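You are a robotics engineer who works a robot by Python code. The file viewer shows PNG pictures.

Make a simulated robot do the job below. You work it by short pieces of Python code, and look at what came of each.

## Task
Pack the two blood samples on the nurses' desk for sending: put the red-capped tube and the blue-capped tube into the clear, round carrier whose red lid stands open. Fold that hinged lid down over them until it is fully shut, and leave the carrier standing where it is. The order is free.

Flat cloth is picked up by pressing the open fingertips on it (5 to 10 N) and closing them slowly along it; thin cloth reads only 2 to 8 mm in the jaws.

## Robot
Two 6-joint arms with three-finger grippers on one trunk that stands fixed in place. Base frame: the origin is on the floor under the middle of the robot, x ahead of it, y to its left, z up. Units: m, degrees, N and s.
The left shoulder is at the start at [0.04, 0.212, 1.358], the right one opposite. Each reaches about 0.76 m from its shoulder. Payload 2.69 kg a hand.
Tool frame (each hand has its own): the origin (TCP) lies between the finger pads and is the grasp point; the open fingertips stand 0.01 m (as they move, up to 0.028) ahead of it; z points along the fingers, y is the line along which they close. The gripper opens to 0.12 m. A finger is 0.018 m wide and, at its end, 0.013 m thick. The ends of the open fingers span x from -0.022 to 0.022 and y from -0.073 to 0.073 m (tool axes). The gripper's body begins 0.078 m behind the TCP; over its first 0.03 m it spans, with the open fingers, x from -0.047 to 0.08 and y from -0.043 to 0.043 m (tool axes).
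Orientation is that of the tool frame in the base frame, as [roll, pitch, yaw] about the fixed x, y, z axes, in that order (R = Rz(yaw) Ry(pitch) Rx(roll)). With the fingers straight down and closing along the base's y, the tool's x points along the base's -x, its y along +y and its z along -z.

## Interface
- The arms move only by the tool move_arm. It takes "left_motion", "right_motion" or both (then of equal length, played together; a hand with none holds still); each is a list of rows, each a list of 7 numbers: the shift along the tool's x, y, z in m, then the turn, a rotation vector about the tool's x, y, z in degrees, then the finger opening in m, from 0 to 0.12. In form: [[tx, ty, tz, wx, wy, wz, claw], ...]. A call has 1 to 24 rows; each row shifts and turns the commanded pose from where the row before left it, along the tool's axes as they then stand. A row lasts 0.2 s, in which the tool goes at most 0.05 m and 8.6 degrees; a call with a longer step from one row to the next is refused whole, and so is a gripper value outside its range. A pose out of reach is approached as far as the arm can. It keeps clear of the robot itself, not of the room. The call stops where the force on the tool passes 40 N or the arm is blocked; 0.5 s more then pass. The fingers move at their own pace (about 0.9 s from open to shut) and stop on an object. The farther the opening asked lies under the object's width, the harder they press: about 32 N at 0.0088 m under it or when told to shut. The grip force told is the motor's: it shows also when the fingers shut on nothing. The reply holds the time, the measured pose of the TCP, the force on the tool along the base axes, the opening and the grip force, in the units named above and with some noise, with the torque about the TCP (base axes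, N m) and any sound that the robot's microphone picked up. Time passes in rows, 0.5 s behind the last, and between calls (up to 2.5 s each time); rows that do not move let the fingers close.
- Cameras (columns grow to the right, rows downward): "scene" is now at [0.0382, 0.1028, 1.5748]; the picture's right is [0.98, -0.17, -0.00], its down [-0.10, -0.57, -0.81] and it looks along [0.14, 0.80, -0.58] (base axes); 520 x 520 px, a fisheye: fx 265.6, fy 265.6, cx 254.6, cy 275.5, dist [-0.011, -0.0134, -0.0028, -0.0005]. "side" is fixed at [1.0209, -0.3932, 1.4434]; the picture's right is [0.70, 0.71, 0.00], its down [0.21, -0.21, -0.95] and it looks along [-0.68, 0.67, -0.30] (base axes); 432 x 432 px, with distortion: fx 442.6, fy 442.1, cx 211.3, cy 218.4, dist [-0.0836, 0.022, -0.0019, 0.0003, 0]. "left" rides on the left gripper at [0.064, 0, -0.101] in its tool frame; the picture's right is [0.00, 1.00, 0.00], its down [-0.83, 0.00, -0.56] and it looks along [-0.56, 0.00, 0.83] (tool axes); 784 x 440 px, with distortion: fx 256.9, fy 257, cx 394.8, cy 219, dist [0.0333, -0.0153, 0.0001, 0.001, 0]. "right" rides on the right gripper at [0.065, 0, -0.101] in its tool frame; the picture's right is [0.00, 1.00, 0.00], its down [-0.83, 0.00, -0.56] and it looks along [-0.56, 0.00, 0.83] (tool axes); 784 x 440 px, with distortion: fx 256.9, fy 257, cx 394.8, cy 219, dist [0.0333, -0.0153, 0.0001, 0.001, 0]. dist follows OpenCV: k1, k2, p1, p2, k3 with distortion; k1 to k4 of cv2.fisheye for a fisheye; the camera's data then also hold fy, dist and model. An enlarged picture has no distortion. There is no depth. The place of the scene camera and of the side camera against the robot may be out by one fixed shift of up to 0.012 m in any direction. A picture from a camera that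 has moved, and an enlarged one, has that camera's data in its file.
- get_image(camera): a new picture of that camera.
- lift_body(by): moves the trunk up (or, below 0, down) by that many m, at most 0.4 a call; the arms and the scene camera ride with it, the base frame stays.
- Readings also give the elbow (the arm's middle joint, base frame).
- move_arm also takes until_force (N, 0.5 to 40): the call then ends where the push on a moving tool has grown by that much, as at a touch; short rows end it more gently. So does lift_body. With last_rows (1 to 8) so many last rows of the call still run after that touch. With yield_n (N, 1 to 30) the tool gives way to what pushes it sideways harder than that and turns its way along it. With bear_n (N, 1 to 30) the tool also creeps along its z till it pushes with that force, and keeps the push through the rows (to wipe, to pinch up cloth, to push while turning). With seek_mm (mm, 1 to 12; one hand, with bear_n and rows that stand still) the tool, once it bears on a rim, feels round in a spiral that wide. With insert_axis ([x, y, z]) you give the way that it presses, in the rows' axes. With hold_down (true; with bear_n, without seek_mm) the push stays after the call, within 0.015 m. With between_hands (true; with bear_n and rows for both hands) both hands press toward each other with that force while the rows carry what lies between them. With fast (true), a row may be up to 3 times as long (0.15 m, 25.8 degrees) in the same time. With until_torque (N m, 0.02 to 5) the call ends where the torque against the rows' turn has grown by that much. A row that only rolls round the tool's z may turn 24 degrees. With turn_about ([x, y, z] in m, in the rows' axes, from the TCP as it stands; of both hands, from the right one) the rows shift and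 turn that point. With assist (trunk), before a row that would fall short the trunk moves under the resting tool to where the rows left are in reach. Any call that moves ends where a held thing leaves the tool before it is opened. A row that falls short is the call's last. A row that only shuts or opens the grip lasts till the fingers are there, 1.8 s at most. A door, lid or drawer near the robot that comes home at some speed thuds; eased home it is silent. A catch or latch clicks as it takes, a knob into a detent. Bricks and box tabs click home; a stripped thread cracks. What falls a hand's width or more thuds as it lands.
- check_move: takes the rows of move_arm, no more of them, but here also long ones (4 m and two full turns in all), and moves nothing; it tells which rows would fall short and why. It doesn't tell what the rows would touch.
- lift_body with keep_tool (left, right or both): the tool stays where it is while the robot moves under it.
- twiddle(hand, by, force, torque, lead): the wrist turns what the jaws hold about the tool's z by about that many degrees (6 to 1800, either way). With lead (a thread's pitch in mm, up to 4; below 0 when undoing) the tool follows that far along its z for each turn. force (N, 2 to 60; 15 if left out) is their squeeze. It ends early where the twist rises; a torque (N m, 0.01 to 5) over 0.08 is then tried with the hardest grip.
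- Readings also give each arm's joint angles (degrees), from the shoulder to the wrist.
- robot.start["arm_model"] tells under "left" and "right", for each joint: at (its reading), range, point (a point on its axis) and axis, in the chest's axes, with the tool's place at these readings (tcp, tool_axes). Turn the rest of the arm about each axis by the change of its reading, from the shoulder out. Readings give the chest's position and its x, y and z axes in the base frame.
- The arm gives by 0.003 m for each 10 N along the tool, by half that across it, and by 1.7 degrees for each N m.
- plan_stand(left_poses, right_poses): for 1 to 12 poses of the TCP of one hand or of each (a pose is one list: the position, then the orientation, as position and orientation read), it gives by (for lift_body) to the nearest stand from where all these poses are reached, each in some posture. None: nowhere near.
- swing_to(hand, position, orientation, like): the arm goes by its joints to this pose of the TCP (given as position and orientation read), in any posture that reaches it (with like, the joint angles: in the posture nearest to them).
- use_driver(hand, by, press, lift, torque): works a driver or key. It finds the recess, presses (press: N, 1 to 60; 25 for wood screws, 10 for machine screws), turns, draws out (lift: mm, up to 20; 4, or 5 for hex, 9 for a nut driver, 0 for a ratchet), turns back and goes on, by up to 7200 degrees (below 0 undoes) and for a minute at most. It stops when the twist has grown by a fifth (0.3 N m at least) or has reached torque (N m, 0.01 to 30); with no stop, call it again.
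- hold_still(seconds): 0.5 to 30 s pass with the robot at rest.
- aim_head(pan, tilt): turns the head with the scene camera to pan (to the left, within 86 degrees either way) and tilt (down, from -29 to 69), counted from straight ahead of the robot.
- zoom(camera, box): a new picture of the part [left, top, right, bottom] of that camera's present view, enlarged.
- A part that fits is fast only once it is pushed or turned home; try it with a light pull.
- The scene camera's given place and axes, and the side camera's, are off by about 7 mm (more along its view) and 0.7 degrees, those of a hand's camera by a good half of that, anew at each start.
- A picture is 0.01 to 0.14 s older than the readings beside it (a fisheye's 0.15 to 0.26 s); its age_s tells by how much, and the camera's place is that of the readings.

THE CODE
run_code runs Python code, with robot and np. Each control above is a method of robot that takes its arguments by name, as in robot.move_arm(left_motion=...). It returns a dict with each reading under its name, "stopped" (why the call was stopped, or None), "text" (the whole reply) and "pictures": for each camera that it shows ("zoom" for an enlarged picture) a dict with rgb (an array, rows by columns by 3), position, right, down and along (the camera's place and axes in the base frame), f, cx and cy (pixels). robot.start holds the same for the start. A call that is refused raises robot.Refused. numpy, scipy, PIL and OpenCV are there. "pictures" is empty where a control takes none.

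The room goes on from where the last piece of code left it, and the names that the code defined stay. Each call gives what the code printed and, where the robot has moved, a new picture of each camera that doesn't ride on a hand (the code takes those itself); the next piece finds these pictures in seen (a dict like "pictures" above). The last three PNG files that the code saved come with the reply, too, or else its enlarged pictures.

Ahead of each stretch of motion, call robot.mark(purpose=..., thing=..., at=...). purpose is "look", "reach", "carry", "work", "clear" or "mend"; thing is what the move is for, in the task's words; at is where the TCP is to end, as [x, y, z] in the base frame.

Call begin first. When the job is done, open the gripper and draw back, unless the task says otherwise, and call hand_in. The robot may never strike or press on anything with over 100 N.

Request:
begin()

```text
The code runs in /workdir/runs/start0.
time: 0.0
left_position: [0.3251, 0.3664, 1.3229]
left_orientation: [-179.9, -0.1, -179.9]
left_wrist_force: [0.3, -0.7, -0.4]
left_wrist_torque: [0.0, -0.04, 0.01]
left_finger_gap: 0.1201
left_gripper_force: 0.0
left_joint angles: [-5.5, 144.1, 0.0, 103.9, 142.5, -73.4, 8.4]
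left_elbow: [0.0915, 0.3819, 1.5917]
right_position: [0.554, -0.2122, 1.1371]
right_orientation: [179.9, 0.0, 180.0]
right_wrist_force: [1.1, 0.3, 0.2]
right_wrist_torque: [0.0, -0.02, -0.01]
right_finger_gap: 0.12
right_gripper_force: 0.1
right_joint angles: [69.4, 0.1, 0.0, 45.8, 0.2, -115.2, 0.0]
right_elbow: [0.3252, -0.2132, 1.2826]
trunk travel left (down, up): [-0.485, 0.013]
chest position: [0.0003, 0.0005, 1.3576]
chest axes: [[1.0, 0.0, -0.0002], [0.0, 1.0, -0.0001], [0.0002, 0.0001, 1.0]]
head pan, tilt: [80.1, 35.6]
at 0 s; pictures: scene, side
```

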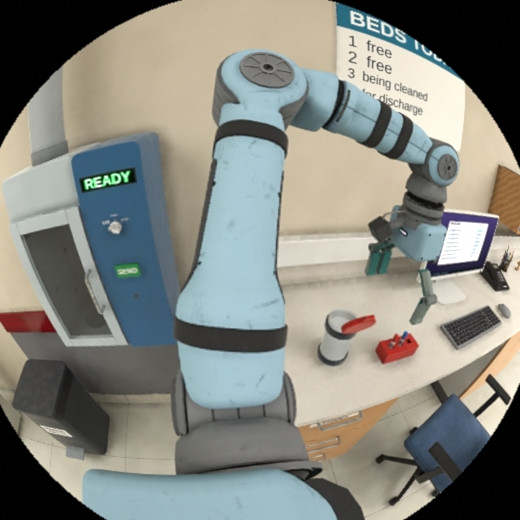

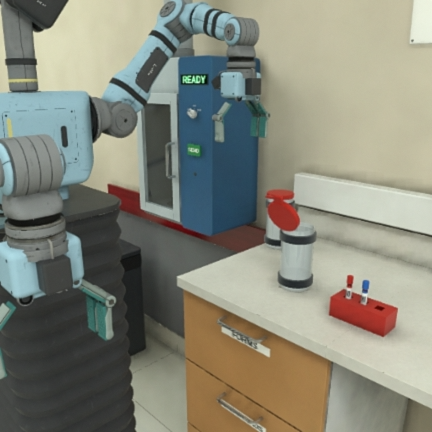

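```python
import json
print(robot.start.keys())
print(robot.start['arm_model'])
for k,v in robot.start['pictures'].items(): print(k,{a:b for a,b in v.items() if a!='rgb'})
z1=robot.zoom(camera='side',box=[245,175,335,305])
z2=robot.zoom(camera='side',box=[320,260,410,345])
z3=robot.zoom(camera='scene',box=[305,290,430,385])
for z in (z1,z2,z3):
    for k,v in z['pictures'].items(): print(k,v['rgb'].shape,{a:b for a,b in v.items() if a!='rgb'})
```

```text
dict_keys(['stopped', 'text', 'time', 'left_position', 'left_orientation', 'left_wrist_force', 'left_wrist_torque', 'left_finger_gap', 'left_gripper_force', 'left_joint angles', 'left_elbow', 'right_position', 'right_orientation', 'right_wrist_force', 'right_wrist_torque', 'right_finger_gap', 'right_gripper_force', 'right_joint angles', 'right_elbow', 'trunk travel left (down, up)', 'chest position', 'chest axes', 'head pan, tilt', 'pictures', 'arm_model'])
{'left': {'at': [-5.47, 144.13, 0.0, 103.88, 142.5, -73.38, 8.44], 'range': [[-66.0, 170.0], [-23.0, 147.0], [0.0, 0.0], [2.0, 144.0], [-164.0, 164.0], [-115.0, 115.0], [-172.0, 172.0]], 'point': [[0.0397, 0.1472, 0.0001], [0.0397, 0.2119, 0.0001], [0.0465, 0.2634, 0.0711], [0.0899, 0.3836, 0.234], [0.1711, 0.3886, 0.2332], [0.3251, 0.3658, 0.1868], [0.3251, 0.3658, 0.1318]], 'axis': [[0.0, -1.0, -0.0001], [0.9955, 0.0, -0.0951], [0.0, 0.0, 0.0], [-0.0557, 0.8105, -0.5831], [-0.9479, 0.1405, 0.2859], [-0.1467, -0.9892, -0.0003], [-0.0001, -0.0003, 1.0]], 'slides': [False, False, False, False, False, False, False], 'tcp': [0.3251, 0.3658, -0.0336], 'tool_axes': [[-1.0, 0.0, -0.0001], [0.0, 1.0, 0.0003], [0.0001, 0.0003, -1.0]]}, 'right': {'at': [69.39, 0.06, 0.0, 45.84, 0.17, -115.17, 0.03], 'range': [[-66.0, 170.0], [-23.0, 147.0], [0.0, 0.0], [2.0, 144.0], [-164.0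, 164.0], [-115.0, 115.0], [-172.0, 172.0]], 'point': [[0.0397, -0.1476, 0.0001], [0.0397, -0.2122, 0.0001], [0.1221, -0.2123, -0.0309], [0.3239, -0.2126, -0.0771], [0.4048, -0.2126, -0.0696], [0.5518, -0.2128, -0.0004], [0.5518, -0.2126, -0.0554]], 'axis': [[0.0, -1.0, -0.0001], [-0.3519, 0.0001, -0.936], [0.0, 0.0, 0.0], [-0.001, -1.0, 0.0003], [0.9046, -0.0008, 0.4264], [0.0002, -1.0, -0.0024], [0.0012, 0.0024, -1.0]], 'slides': [False, False, False, False, False, False, False], 'tcp': [0.552, -0.2122, -0.2208], 'tool_axes': [[-1.0, 0.0003, -0.0012], [0.0003, 1.0, 0.0024], [0.0012, 0.0024, -1.0]]}}
scene {'position': array([0.0382, 0.1028, 1.5748]), 'right': array([ 9.850e-01, -1.723e-01, -2.000e-04]), 'down': array([-0.1005, -0.5738, -0.8128]), 'along': array([ 0.14  ,  0.8007, -0.5825]), 'f': 265.6, 'cx': 254.6, 'cy': 275.5, 'fy': 265.6, 'dist': array([-0.011 , -0.0134, -0.0028, -0.0005]), 'model': 'fisheye', 'age_s': 0.215}
right {'position': array([ 0.4878, -0.212 ,  1.2385]), 'right': array([-0.0041,  1.    ,  0.0014]), 'down': array([0.8309, 0.0027, 0.5564]), 'along': array([ 0.5564,  0.0035, -0.8309]), 'f': 256.9, 'cx': 394.8, 'cy': 219.0, 'fy': 257.0, 'dist': array([ 0.0333, -0.0153,  0.0001,  0.001 ,  0.    ]), 'model': 'radial', 'age_s': 0.034}
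left {'position': array([0.2626, 0.3663, 1.4264]), 'right': array([3.7e-03, 1.0e+00, 3.0e-04]), 'down': array([ 0.832 , -0.0032,  0.5548]), 'along': array([ 0.5548, -0.0019, -0.832 ]), 'f': 256.9, 'cx': 394.8, 'cy': 219.0, 'fy': 257.0, 'dist': array([ 0.0333, -0.0153,  0.0001,  0.001 ,  0.    ]), 'model': 'radial', 'age_s': 0.025}
side {'position': array([ 1.0209, -0.3932,  1.4434]), 'right': array([0.6991, 0.715 , 0.    ]), 'down': array([ 0.2137, -0.209 , -0.9543]), 'along': array([-0.6823,  0.6672, -0.2989]), 'f': 442.6, 'cx': 211.3, 'cy': 218.4, 'fy': 442.1, 'dist': array([-0.0836,  0.022 , -0.0019,  0.0003,  0.    ]), 'model': 'radial', 'age_s': 0.083}
zoom (432, 432, 3) {'position': array([ 1.0209, -0.3932,  1.4434]), 'right': array([0.6991, 0.715 , 0.    ]), 'down': array([ 0.2137, -0.209 , -0.9543]), 'along': array([-0.6823,  0.6672, -0.2989]), 'f': 1455.1, 'cx': -45.1, 'cy': 143.4, 'age_s': 0.083}
zoom (432, 432, 3) {'position': array([ 1.0209, -0.3932,  1.4434]), 'right': array([0.6991, 0.715 , 0.    ]), 'down': array([ 0.2137, -0.209 , -0.9543]), 'along': array([-0.6823,  0.6672, -0.2989]), 'f': 2029.4, 'cx': -501.3, 'cy': -178.5, 'age_s': 0.083}
zoom (520, 520, 3) {'position': array([0.0382, 0.1028, 1.5748]), 'right': array([ 9.850e-01, -1.723e-01, -2.000e-04]), 'down': array([-0.1005, -0.5738, -0.8128]), 'along': array([ 0.14  ,  0.8007, -0.5825]), 'f': 786.0, 'cx': -151.3, 'cy': 28.6, 'age_s': 0.215}
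at 0 s; pictures: 002_zoom.png, 003_zoom.png, 004_zoom.png
```

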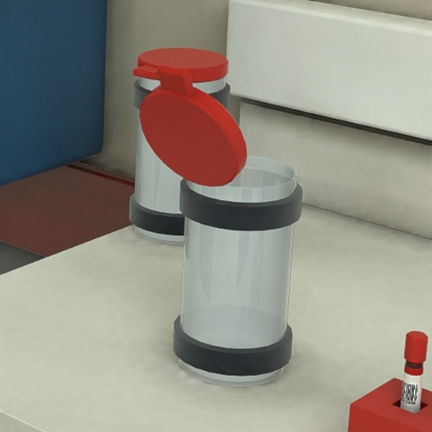

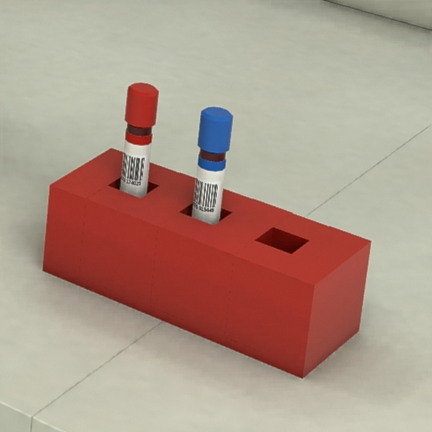

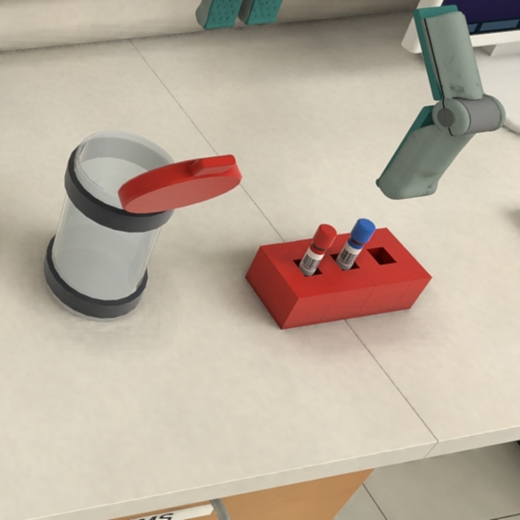

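```python
from PIL import Image
import cv2
def save(p,name,scale=1):
    im=Image.fromarray(np.asarray(p['rgb'] if isinstance(p,dict) else p).astype(np.uint8))
    if scale!=1: im=im.resize((int(im.width*scale),int(im.height*scale)),Image.LANCZOS)
    im.save(name)
L0=robot.get_image(camera='left')['pictures']['left']
save(L0,'L0.png',2)
Zs1=robot.zoom(camera='scene',box=[310,300,385,375])['pictures']['zoom']
Zs2=robot.zoom(camera='scene',box=[367,315,427,375])['pictures']['zoom']
save(Zs1,'Zs1.png',2);save(Zs2,'Zs2.png',2)
```

```text
at 0 s; pictures: L0.png, Zs1.png, Zs2.png
```

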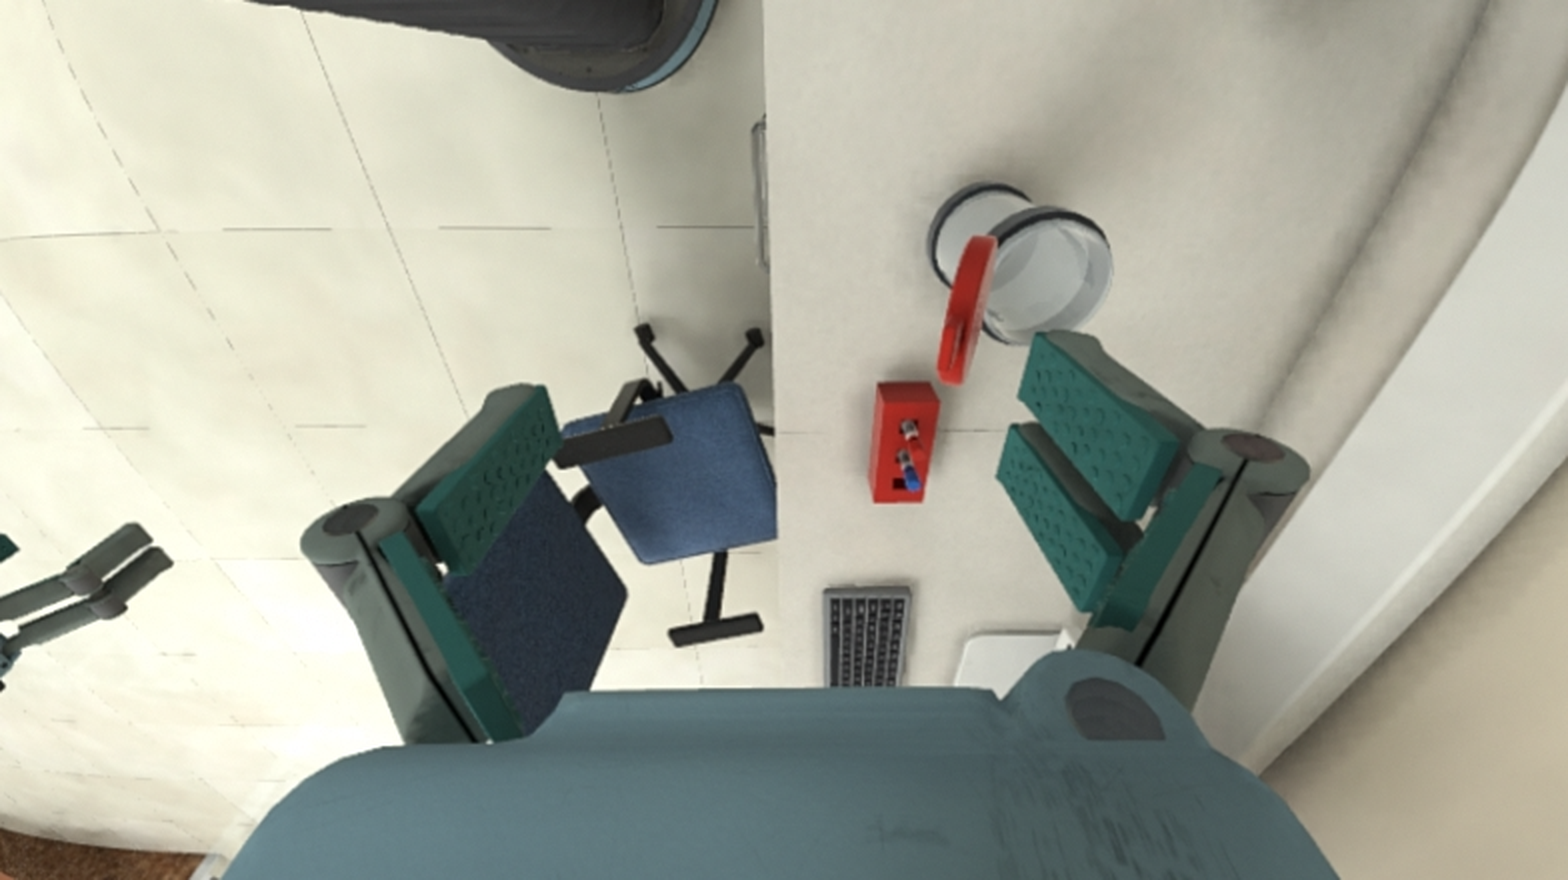

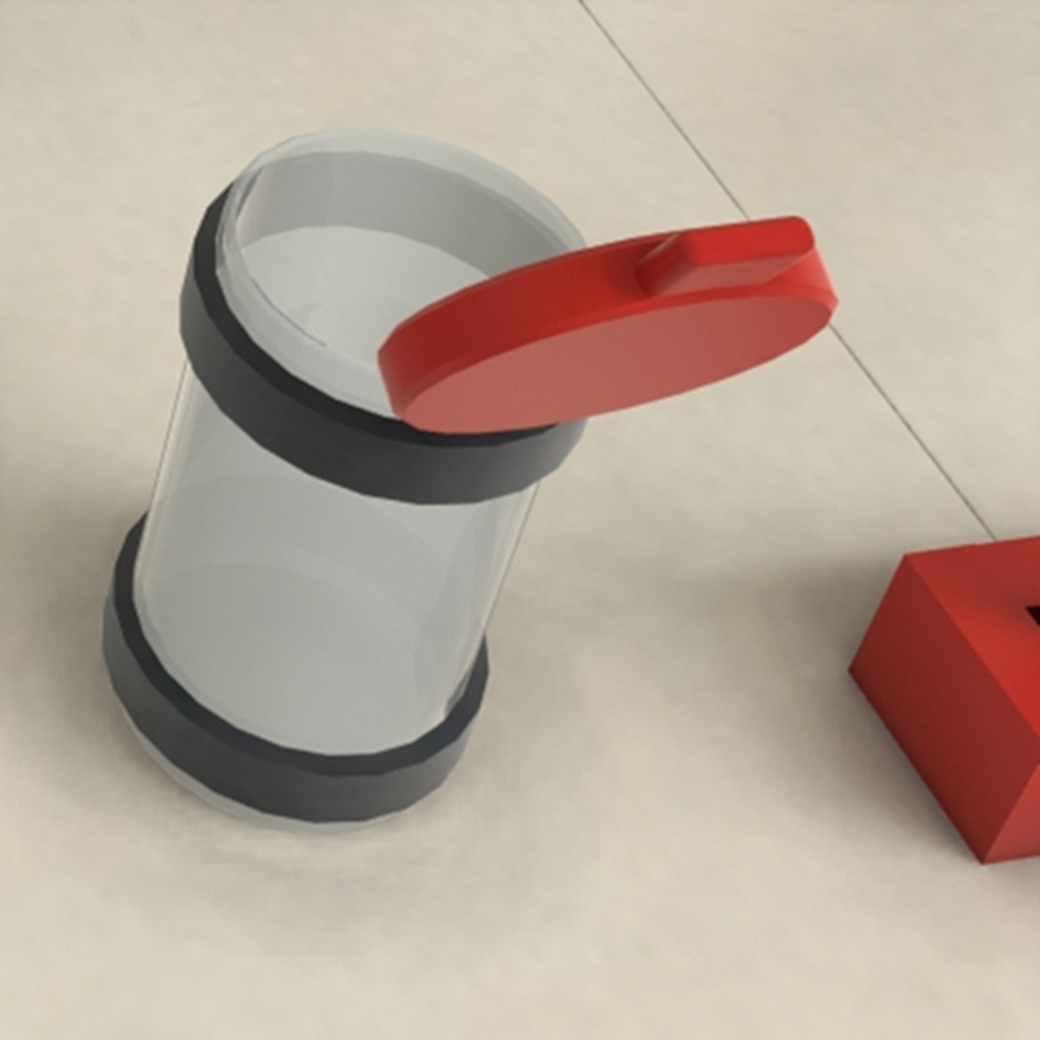

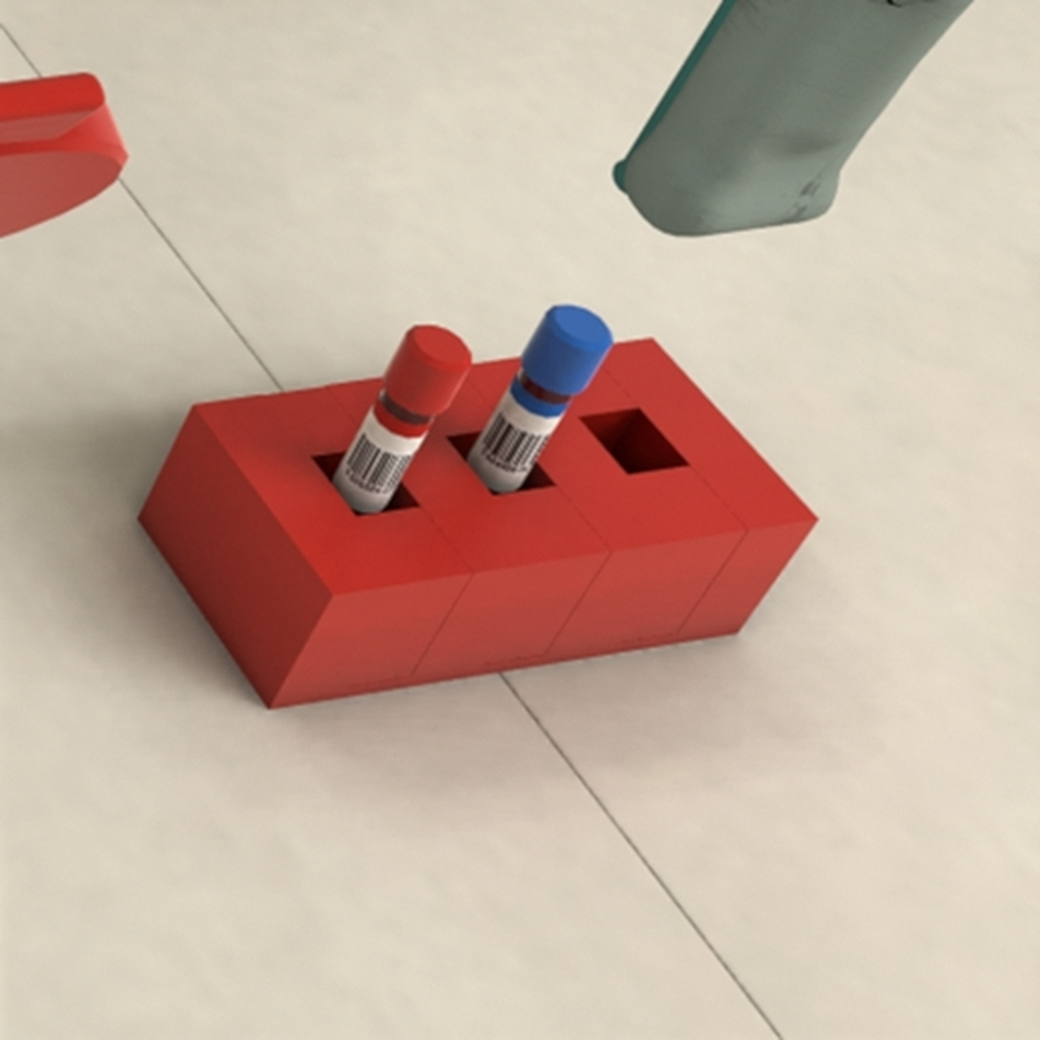

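```python
ZL1=robot.zoom(camera='left',box=[455,85,565,195])['pictures']['zoom']
ZL2=robot.zoom(camera='left',box=[415,183,490,258])['pictures']['zoom']
Zd1=z1['pictures']['zoom'];Zd2=z2['pictures']['zoom']
print(ZL1['rgb'].shape,ZL2['rgb'].shape)
save(ZL1,'ZL1.png',1.5);save(ZL2,'ZL2.png',1.5);save(Zd1,'Zd1.png',2.5)
for z in (ZL1,ZL2,Zs1,Zs2): print({a:b for a,b in z.items() if a!='rgb'})
```

```text
(443, 784, 3) (443, 784, 3)
{'position': array([0.2626, 0.3663, 1.4264]), 'right': array([3.7e-03, 1.0e+00, 3.0e-04]), 'down': array([ 0.832 , -0.0032,  0.5548]), 'along': array([ 0.5548, -0.0019, -0.832 ]), 'f': 1044.6, 'cx': -70.8, 'cy': 539.6, 'age_s': 0.025}
{'position': array([0.2626, 0.3663, 1.4264]), 'right': array([3.7e-03, 1.0e+00, 3.0e-04]), 'down': array([ 0.832 , -0.0032,  0.5548]), 'along': array([ 0.5548, -0.0019, -0.832 ]), 'f': 1519.9, 'cx': 51.9, 'cy': 212.9, 'age_s': 0.025}
{'position': array([0.0382, 0.1028, 1.5748]), 'right': array([ 9.850e-01, -1.723e-01, -2.000e-04]), 'down': array([-0.1005, -0.5738, -0.8128]), 'along': array([ 0.14  ,  0.8007, -0.5825]), 'f': 1456.2, 'cx': -309.6, 'cy': -125.0, 'age_s': 0.215}
{'position': array([0.0382, 0.1028, 1.5748]), 'right': array([ 9.850e-01, -1.723e-01, -2.000e-04]), 'down': array([-0.1005, -0.5738, -0.8128]), 'along': array([ 0.14  ,  0.8007, -0.5825]), 'f': 1427.9, 'cx': -650.9, 'cy': -192.3, 'age_s': 0.215}
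at 0 s; pictures: ZL1.png, ZL2.png, Zd1.png
```

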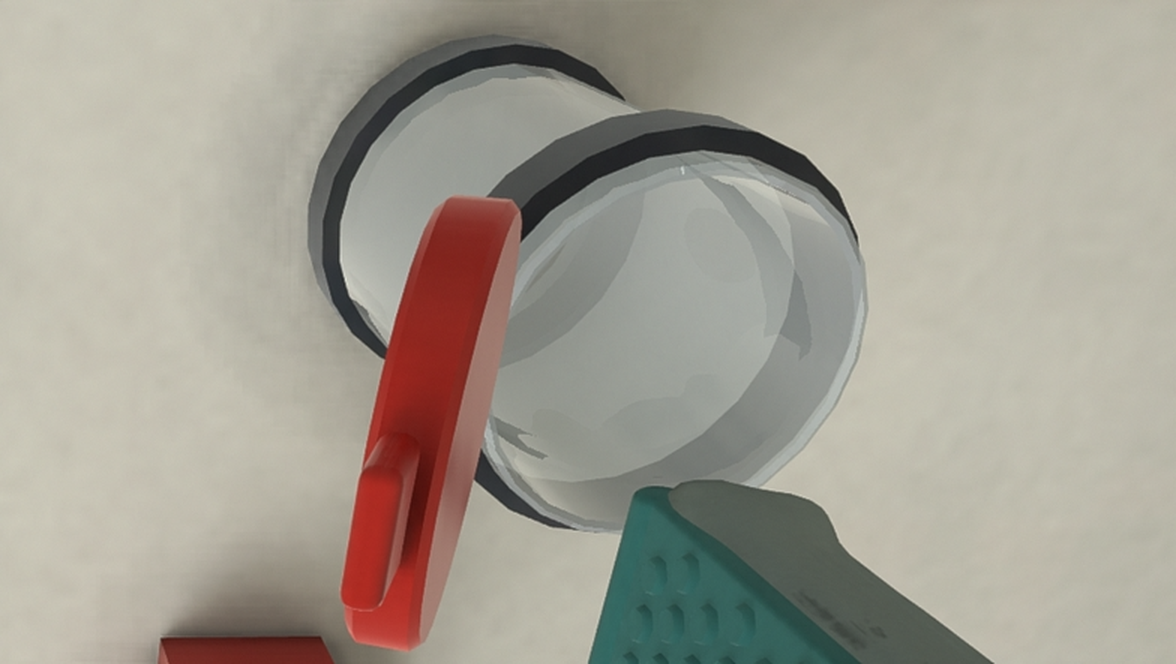

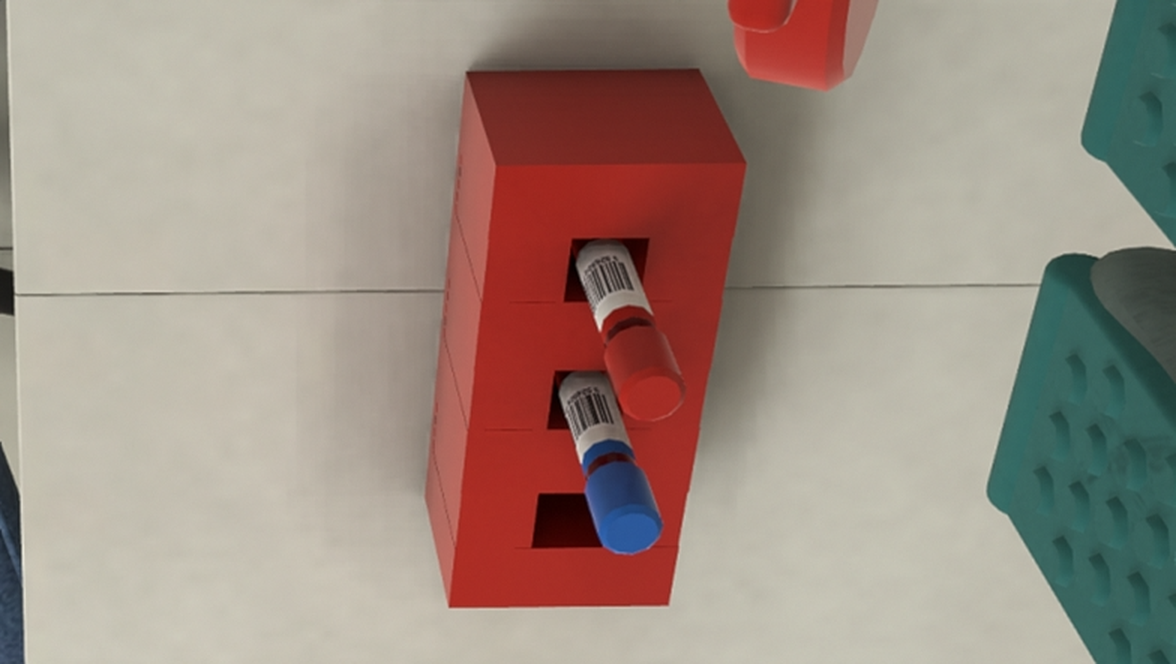

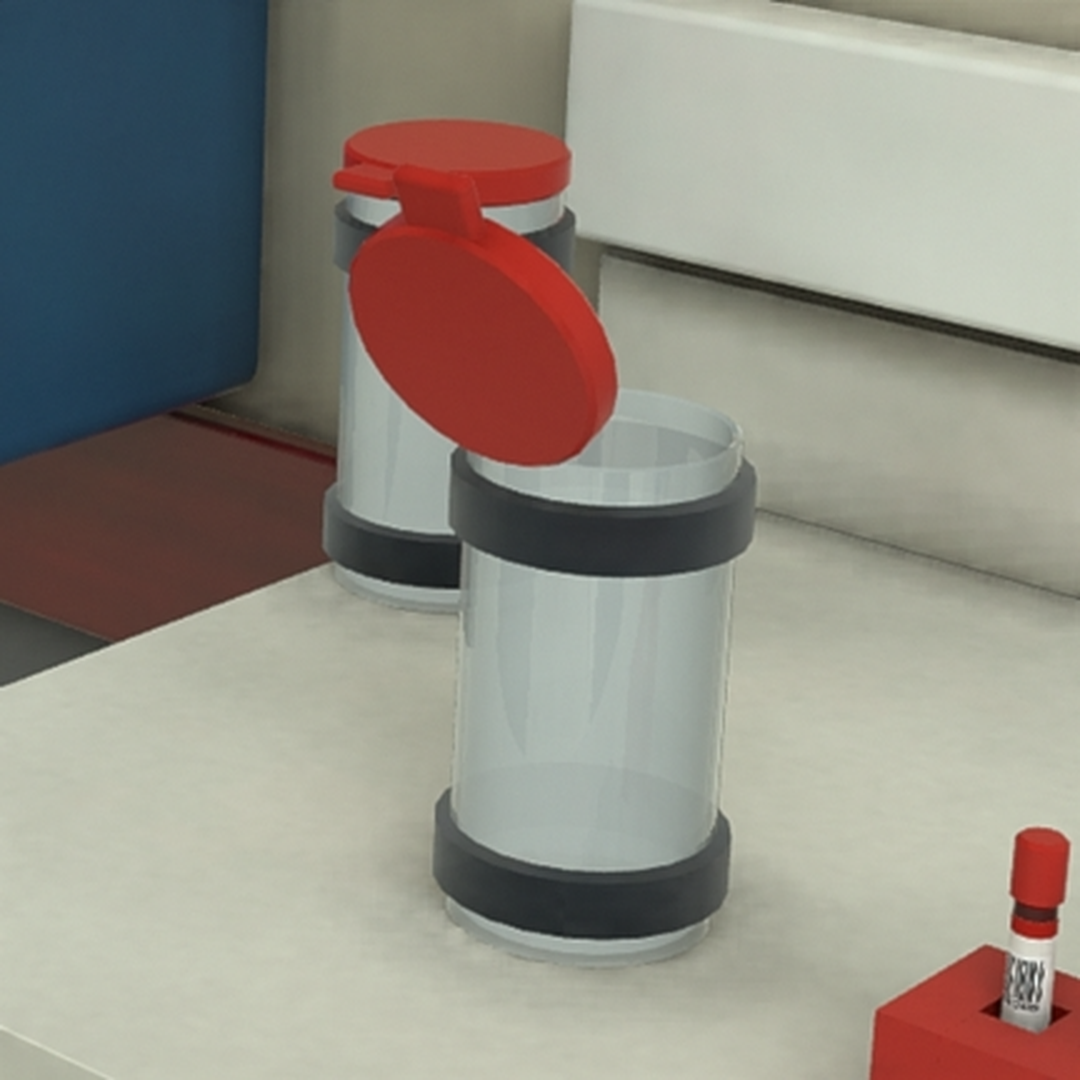

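```python
from scipy.spatial.transform import Rotation as Rot
from scipy.optimize import least_squares
def ray(p,u,v,s=1):
    u=(u+0.5)/s-0.5; v=(v+0.5)/s-0.5
    d=p['right']*(u-p['cx'])/p['f']+p['down']*(v-p['cy'])/p['f']+p['along']
    return np.array(p['position']),d/np.linalg.norm(d)
def tri(rs):
    A=np.zeros((3,3));b=np.zeros(3)
    for o,d in rs:
        M=np.eye(3)-np.outer(d,d);A+=M;b+=M@o
    X=np.linalg.solve(A,b)
    return X,[round(float(np.linalg.norm(np.cross(X-o,d)))*1000,1) for o,d in rs]
def proj(p,X,s=1):
    d=np.atleast_2d(X)-p['position']
    z=d@p['along']
    u=p['f']*(d@p['right'])/z+p['cx'];v=p['f']*(d@p['down'])/z+p['cy']
    return np.stack([(u+.5)*s-.5,(v+.5)*s-.5],-1)
obs={
't--':[(Zs2,331,594,2),(ZL2,496,164,1.5),(Zd2,50,185,1)],
't-+':[(Zs2,194,406,2),(ZL2,746,162,1.5),(Zd2,113,148,1)],
't+-':[(Zs2,818,519,2),(ZL2,449,607,1.5),(Zd2,315,285,1)],
't++':[(Zs2,652,338,2),(ZL2,668,605,1.5),(Zd2,371,241,1)],
'b--':[(Zs2,270,708,2),(ZL2,467,72,1.5),(Zd2,43,271,1)],
'b-+':[(Zs2,138,519,2),(ZL2,699,69,1.5)],
'b+-':[(Zs2,738,633,2),(ZL2,425,495,1.5),(Zd2,303,377,1)],
'red':[(Zs2,440,349,2),(ZL2,652,393,1.5),(Zd2,143,88,1)],
'blue':[(Zs2,580,329,2),(ZL2,631,528,1.5),(Zd2,217,113,1)],
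'tab':[(Zs1,745,238,2),(ZL1,371,540,1.5),(Zd1,436,172,2.5)],
}
for k,o in obs.items():
    X,e=tri([ray(*a) for a in o]);print(k,X.round(4),e)
```

```text
t-- [0.5372 0.4734 0.9435] [7.3, 6.7, 6.6]
t-+ [0.5382 0.5349 0.9428] [7.1, 6.7, 7.4]
t+- [0.6792 0.4733 0.9434] [7.2, 5.7, 6.7]
t++ [0.6796 0.5347 0.9428] [7.0, 5.9, 6.7]
b-- [0.5377 0.4735 0.8935] [7.5, 6.8, 6.4]
b-+ [0.5301 0.5283 0.9006] [6.2, 6.2]
b+- [0.679  0.4734 0.8934] [7.4, 6.0, 7.1]
red [0.5679 0.5034 0.9982] [6.8, 5.8, 7.1]
blue [0.6082 0.5037 0.9978] [6.7, 5.5, 7.0]
tab [0.3771 0.4574 1.1674] [6.3, 6.3, 7.2]
at 0 s; pictures: none, as the robot has not moved
```

```python
Zg1=robot.zoom(camera='side',box=[205,70,280,150])['pictures']['zoom']
Zg2=robot.zoom(camera='scene',box=[355,215,460,330])['pictures']['zoom']
Zg3=robot.zoom(camera='left',box=[130,140,680,400])['pictures']['zoom']
save(Zg1,'Zg1.png',2.5);save(Zg2,'Zg2.png',2);save(Zg3,'Zg3.png',2)
print({a:b for a,b in Zg3.items() if a!='rgb'})
T=np.array(robot.start['left_position'])
print(proj(Zg1,T,2.5),proj(Zg2,T,2),proj(Zg3,T,2))
```

```text
{'position': array([0.2626, 0.3663, 1.4264]), 'right': array([3.7e-03, 1.0e+00, 3.0e-04]), 'down': array([ 0.832 , -0.0032,  0.5548]), 'along': array([ 0.5548, -0.0019, -0.832 ]), 'f': 371.4, 'cx': 378.3, 'cy': 149.4, 'age_s': 0.025}
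[[449.56719114 879.35589434]] [[329.35116516 649.28760538]] [[758.94613337 265.95570739]]
at 0 s; pictures: Zg1.png, Zg2.png, Zg3.png
```

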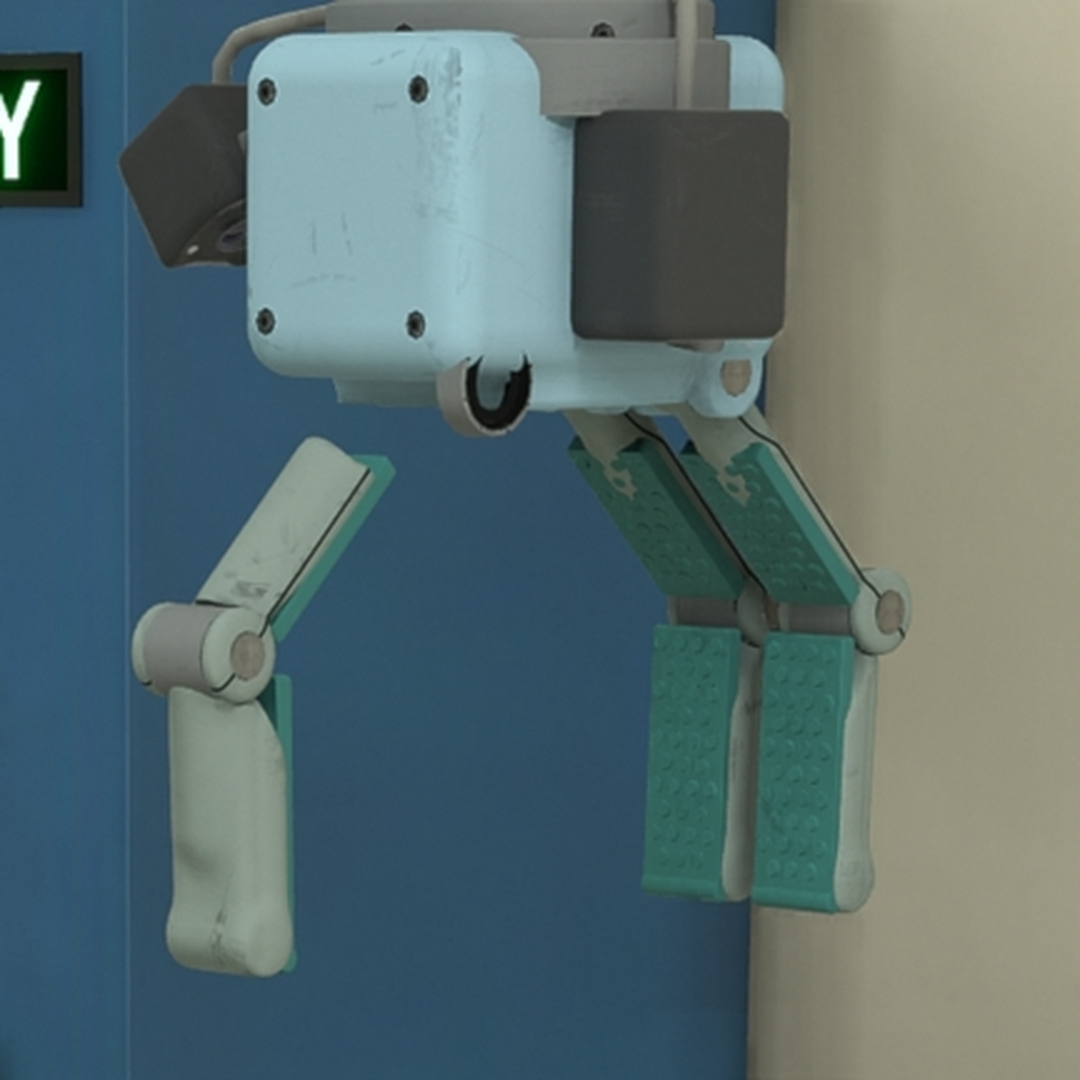

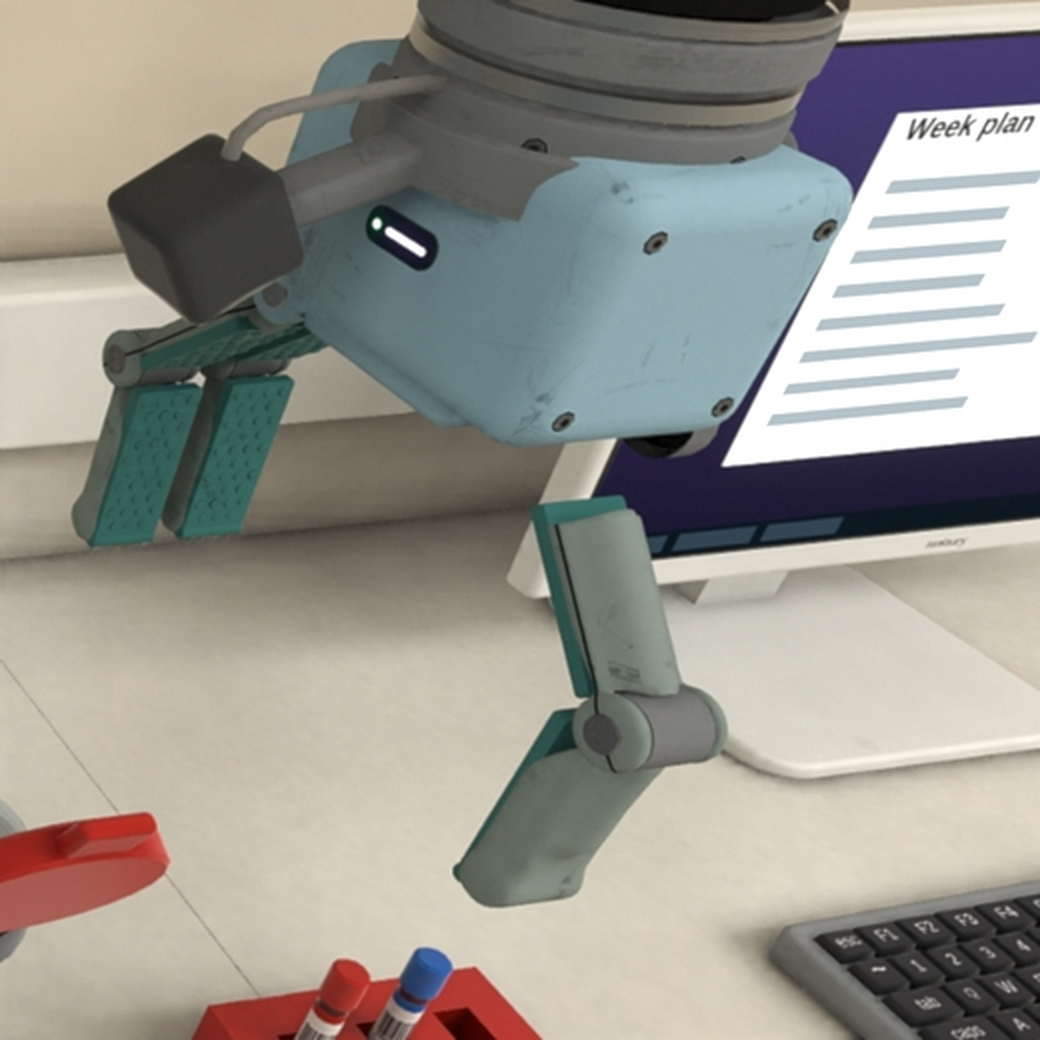

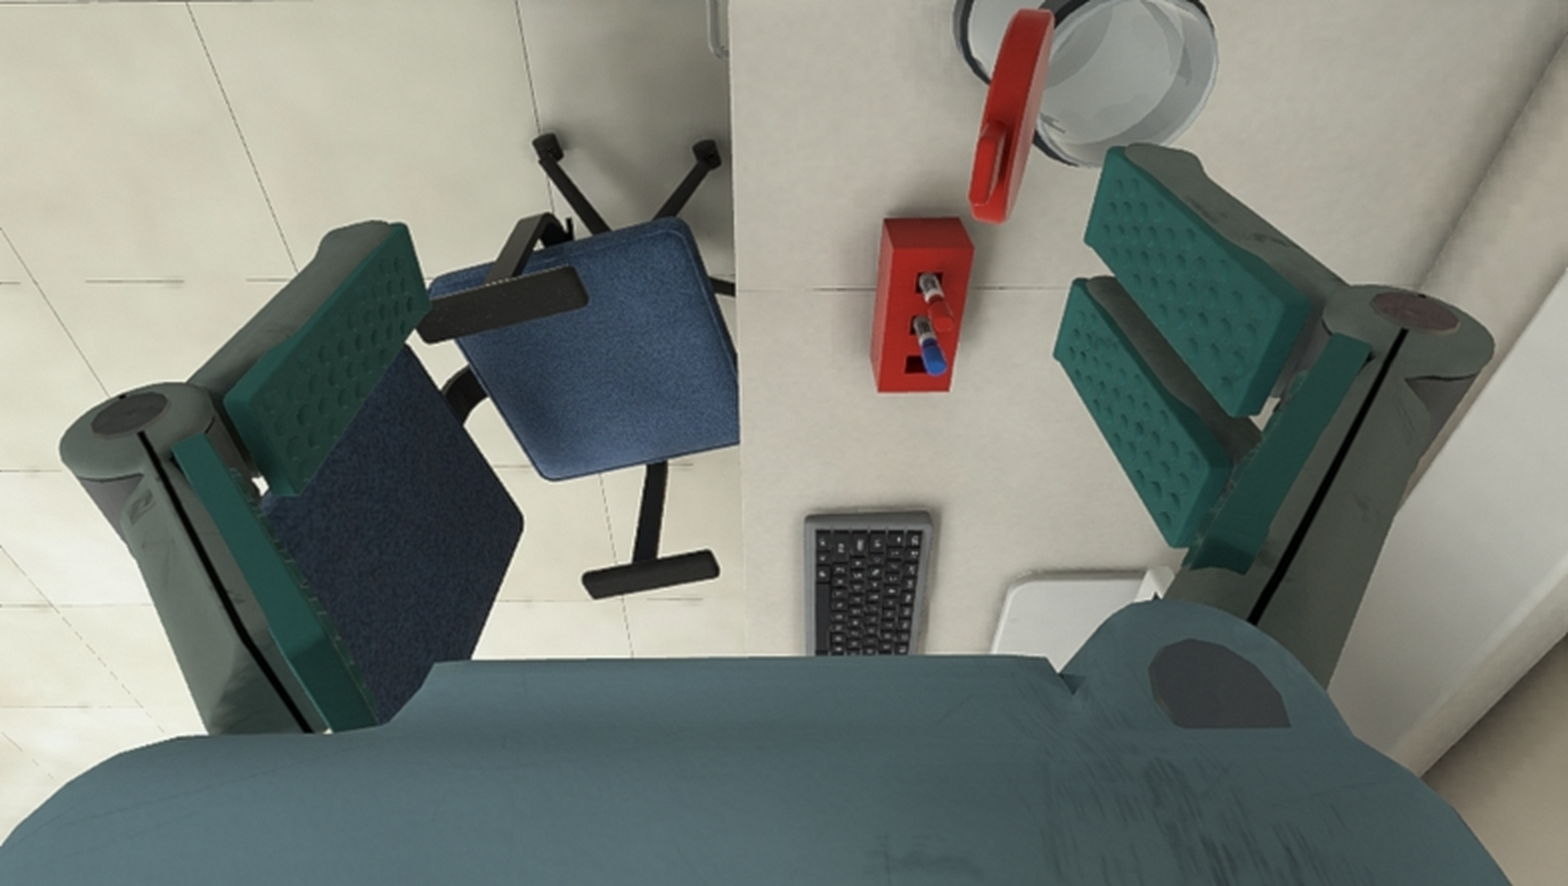

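```python
def Rof(o): return Rot.from_euler('xyz',o,degrees=True).as_matrix()
R0=Rof(robot.start['left_orientation']);T0=np.array(robot.start['left_position'])
known=[((0.009,-0.06,0.01),[(Zg3,403,224,2),(Zg2,455,872,2)]),
((-0.009,-0.06,0.01),[(Zg3,431,305,2),(Zg1,296,968,2.5)]),
((0.022,0.06,0.01),[(Zg3,1108,150,2),(Zg1,642,890,2.5),(Zg2,90,546,2)]),
((0.004,0.06,0.01),[(Zg3,1085,240,2),(Zg1,720,897,2.5),(Zg2,152,541,2)]),
((-0.004,0.06,0.01),[(Zg3,1073,281,2),(Zg1,755,904,2.5),(Zg2,181,538,2)]),
((-0.022,0.06,0.01),[(Zg3,1054,356,2),(Zg1,835,910,2.5),(Zg2,240,533,2)])]
def camid(p):
    if abs(p['position'][0]-1.02)<.01: return 0
    if p['position'][0]<0.1 and p['position'][2]>1.3 and abs(p['position'][1])<0.15: return 1
    return 2
def corr(p,x):
    i=camid(p);d=x[6*i:6*i+6]
    B=np.stack([p['right'],p['down'],p['along']],1)
    q=dict(p);q['position']=p['position']+B@d[:3]
    B2=B@Rot.from_rotvec(d[3:]).as_matrix()
    q['right'],q['down'],q['along']=B2.T
    return q
keys=list(obs)
def res(x):
    r=[]
    sig=np.array([.008,.008,.01,.01,.01,.01]*2+[.003,.003,.004,.005,.005,.005])
    r+=list(x[:18]/sig)
    for j,k in enumerate(keys):
        X=x[18+3*j:21+3*j]
        for p,u,v,s in obs[k]:
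            o,d=ray(corr(p,x),u,v,s); r+=list(np.cross(X-o,d)/(0.0005 if k!='tab' else 0.0015))
    for t,ob in known:
        X=T0+R0@np.array(t)
        for p,u,v,s in ob:
            o,d=ray(corr(p,x),u,v,s); r+=list(np.cross(X-o,d)/0.0012)
    return np.array(r)
x0=np.concatenate([np.zeros(18)]+[tri([ray(*a) for a in obs[k]])[0] for k in keys])
sol=least_squares(res,x0);XC=sol.x
print(sol.cost)
for i in range(3): print((XC[6*i:6*i+3]*1000).round(1),np.degrees(XC[6*i+3:6*i+6]).round(2))
cov=np.linalg.inv(sol.jac.T@sol.jac);sd=np.sqrt(np.diag(cov))
for j,k in enumerate(keys): print(k,XC[18+3*j:21+3*j].round(4),sd[18+3*j:21+3*j].round(4))
for t,ob in known:
    X,e=tri([ray(corr(p,XC),u,v,s) for p,u,v,s in ob]);print(t,(R0.T@(X-T0)).round(4),e)
```

```text
9.951593069917955
[-0.2  0.4 11.7] [ 0.07 -0.55  0.07]
[ 2.3 -0.6  4.2] [-0.38  0.15 -0.55]
[ 1.7 -4.2 -5.7] [0.11 0.06 0.16]
t-- [0.5297 0.469  0.9495] [0.0021 0.0018 0.0028]
t-+ [0.5302 0.5294 0.9492] [0.0021 0.002  0.0029]
t+- [0.6699 0.4692 0.9496] [0.0029 0.0021 0.0031]
t++ [0.6698 0.5296 0.9494] [0.0029 0.0023 0.0032]
b-- [0.5303 0.4688 0.9001] [0.0023 0.002  0.0032]
b-+ [0.5301 0.5293 0.9   ] [0.0029 0.0024 0.0042]
b+- [0.6698 0.469  0.9004] [0.003  0.0023 0.0034]
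red [0.5596 0.4988 1.0037] [0.0021 0.0018 0.0025]
blue [0.5995 0.4991 1.0033] [0.0023 0.0019 0.0026]
tab [0.3708 0.4535 1.1706] [0.0013 0.0014 0.0017]
(0.009, -0.06, 0.01) [ 0.0084 -0.0605  0.01  ] [0.2, 0.2]
(-0.009, -0.06, 0.01) [-0.0084 -0.0602  0.0103] [0.4, 0.4]
(0.022, 0.06, 0.01) [0.0219 0.06   0.0099] [0.6, 0.4, 0.6]
(0.004, 0.06, 0.01) [0.0041 0.0602 0.01  ] [0.1, 0.1, 0.0]
(-0.004, 0.06, 0.01) [-0.0044  0.0601  0.0102] [0.1, 0.3, 0.3]
(-0.022, 0.06, 0.01) [-0.0222  0.0603  0.0102] [0.0, 0.2, 0.2]
at 0 s; pictures: none, as the robot has not moved
```

```python
Zd3=robot.zoom(camera='side',box=[255,180,327,252])['pictures']['zoom']
Zd4=robot.zoom(camera='side',box=[260,225,332,297])['pictures']['zoom']
cS1,cL1,cD1,cD3,cD4=[corr(p,XC) for p in (Zs1,ZL1,Zd1,Zd3,Zd4)]
def onz(p,u,v,s,z):
    o,d=ray(p,u,v,s);return o+d*(z-o[2])/d[2]
def circ(c,r,n=(0,0,1),N=200):
    n=np.array(n,float);n/=np.linalg.norm(n)
    a=np.cross(n,[1,0,0.01]);a/=np.linalg.norm(a);b=np.cross(n,a)
    t=np.linspace(0,2*np.pi,N)
    return np.array(c)+r*(np.outer(np.cos(t),a)+np.outer(np.sin(t),b))
# outer rim
rim=[(cS1,2,[(380,128),(300,137),(240,178),(216,260),(250,330),(330,392),(480,158),(560,212)]),
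(cL1,1.5,[(700,150),(780,168),(840,213),(868,300),(840,395),(780,470),(620,165),(540,220),(485,455),(525,505),(600,531)]),
(cD1,2.5,[(640,392),(700,403),(744,435),(700,462),(640,471),(580,471)])]
def f(x):
    r=[]
    for p,s,pts in rim:
        for u,v in pts:
            P=proj(p,circ(x[:3],x[3],N=1500),s);r.append(np.min(np.linalg.norm(P-[u,v],axis=1)))
    return r
s1=least_squares(f,[0.37,0.53,1.06,0.045],diff_step=1e-4);print(s1.x.round(4),np.round(s1.fun,1))
def overlay(p,s,curves,name):
    im=np.array(Image.fromarray(p['rgb']).resize((int(p['rgb'].shape[1]*s),int(p['rgb'].shape[0]*s)),Image.LANCZOS))
    for c in curves:
        P=proj(p,np.array(c),s)
        if len(P)==1: cv2.circle(im,tuple(int(a) for a in P[0].round()),4,(0,255,0),1)
        else: cv2.polylines(im,[P.round().astype(np.int32)],False,(0,255,0),1)
    Image.fromarray(im).save(name)
C=s1.x
cur=[circ(C[:3],C[3]),circ([C[0],C[1],0.9],C[3])]
overlay(cS1,2,cur,'o1.png');overlay(cD3,2.5,cur,'o2.png');overlay(cD4,2.5,cur,'o3.png')
```

```text
[0.3693 0.5459 1.0688 0.045 ] [ 5.5  2.3  4.1  3.5 10.8 15.1  1.8  1.   4.6 11.4  6.6  1.7  3.5  4.7
  2.3  2.4  7.   3.7  1.8  0.2  3.3  5.   4.7  4.1  2.7]
at 0 s; pictures: o1.png, o2.png, o3.png
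```

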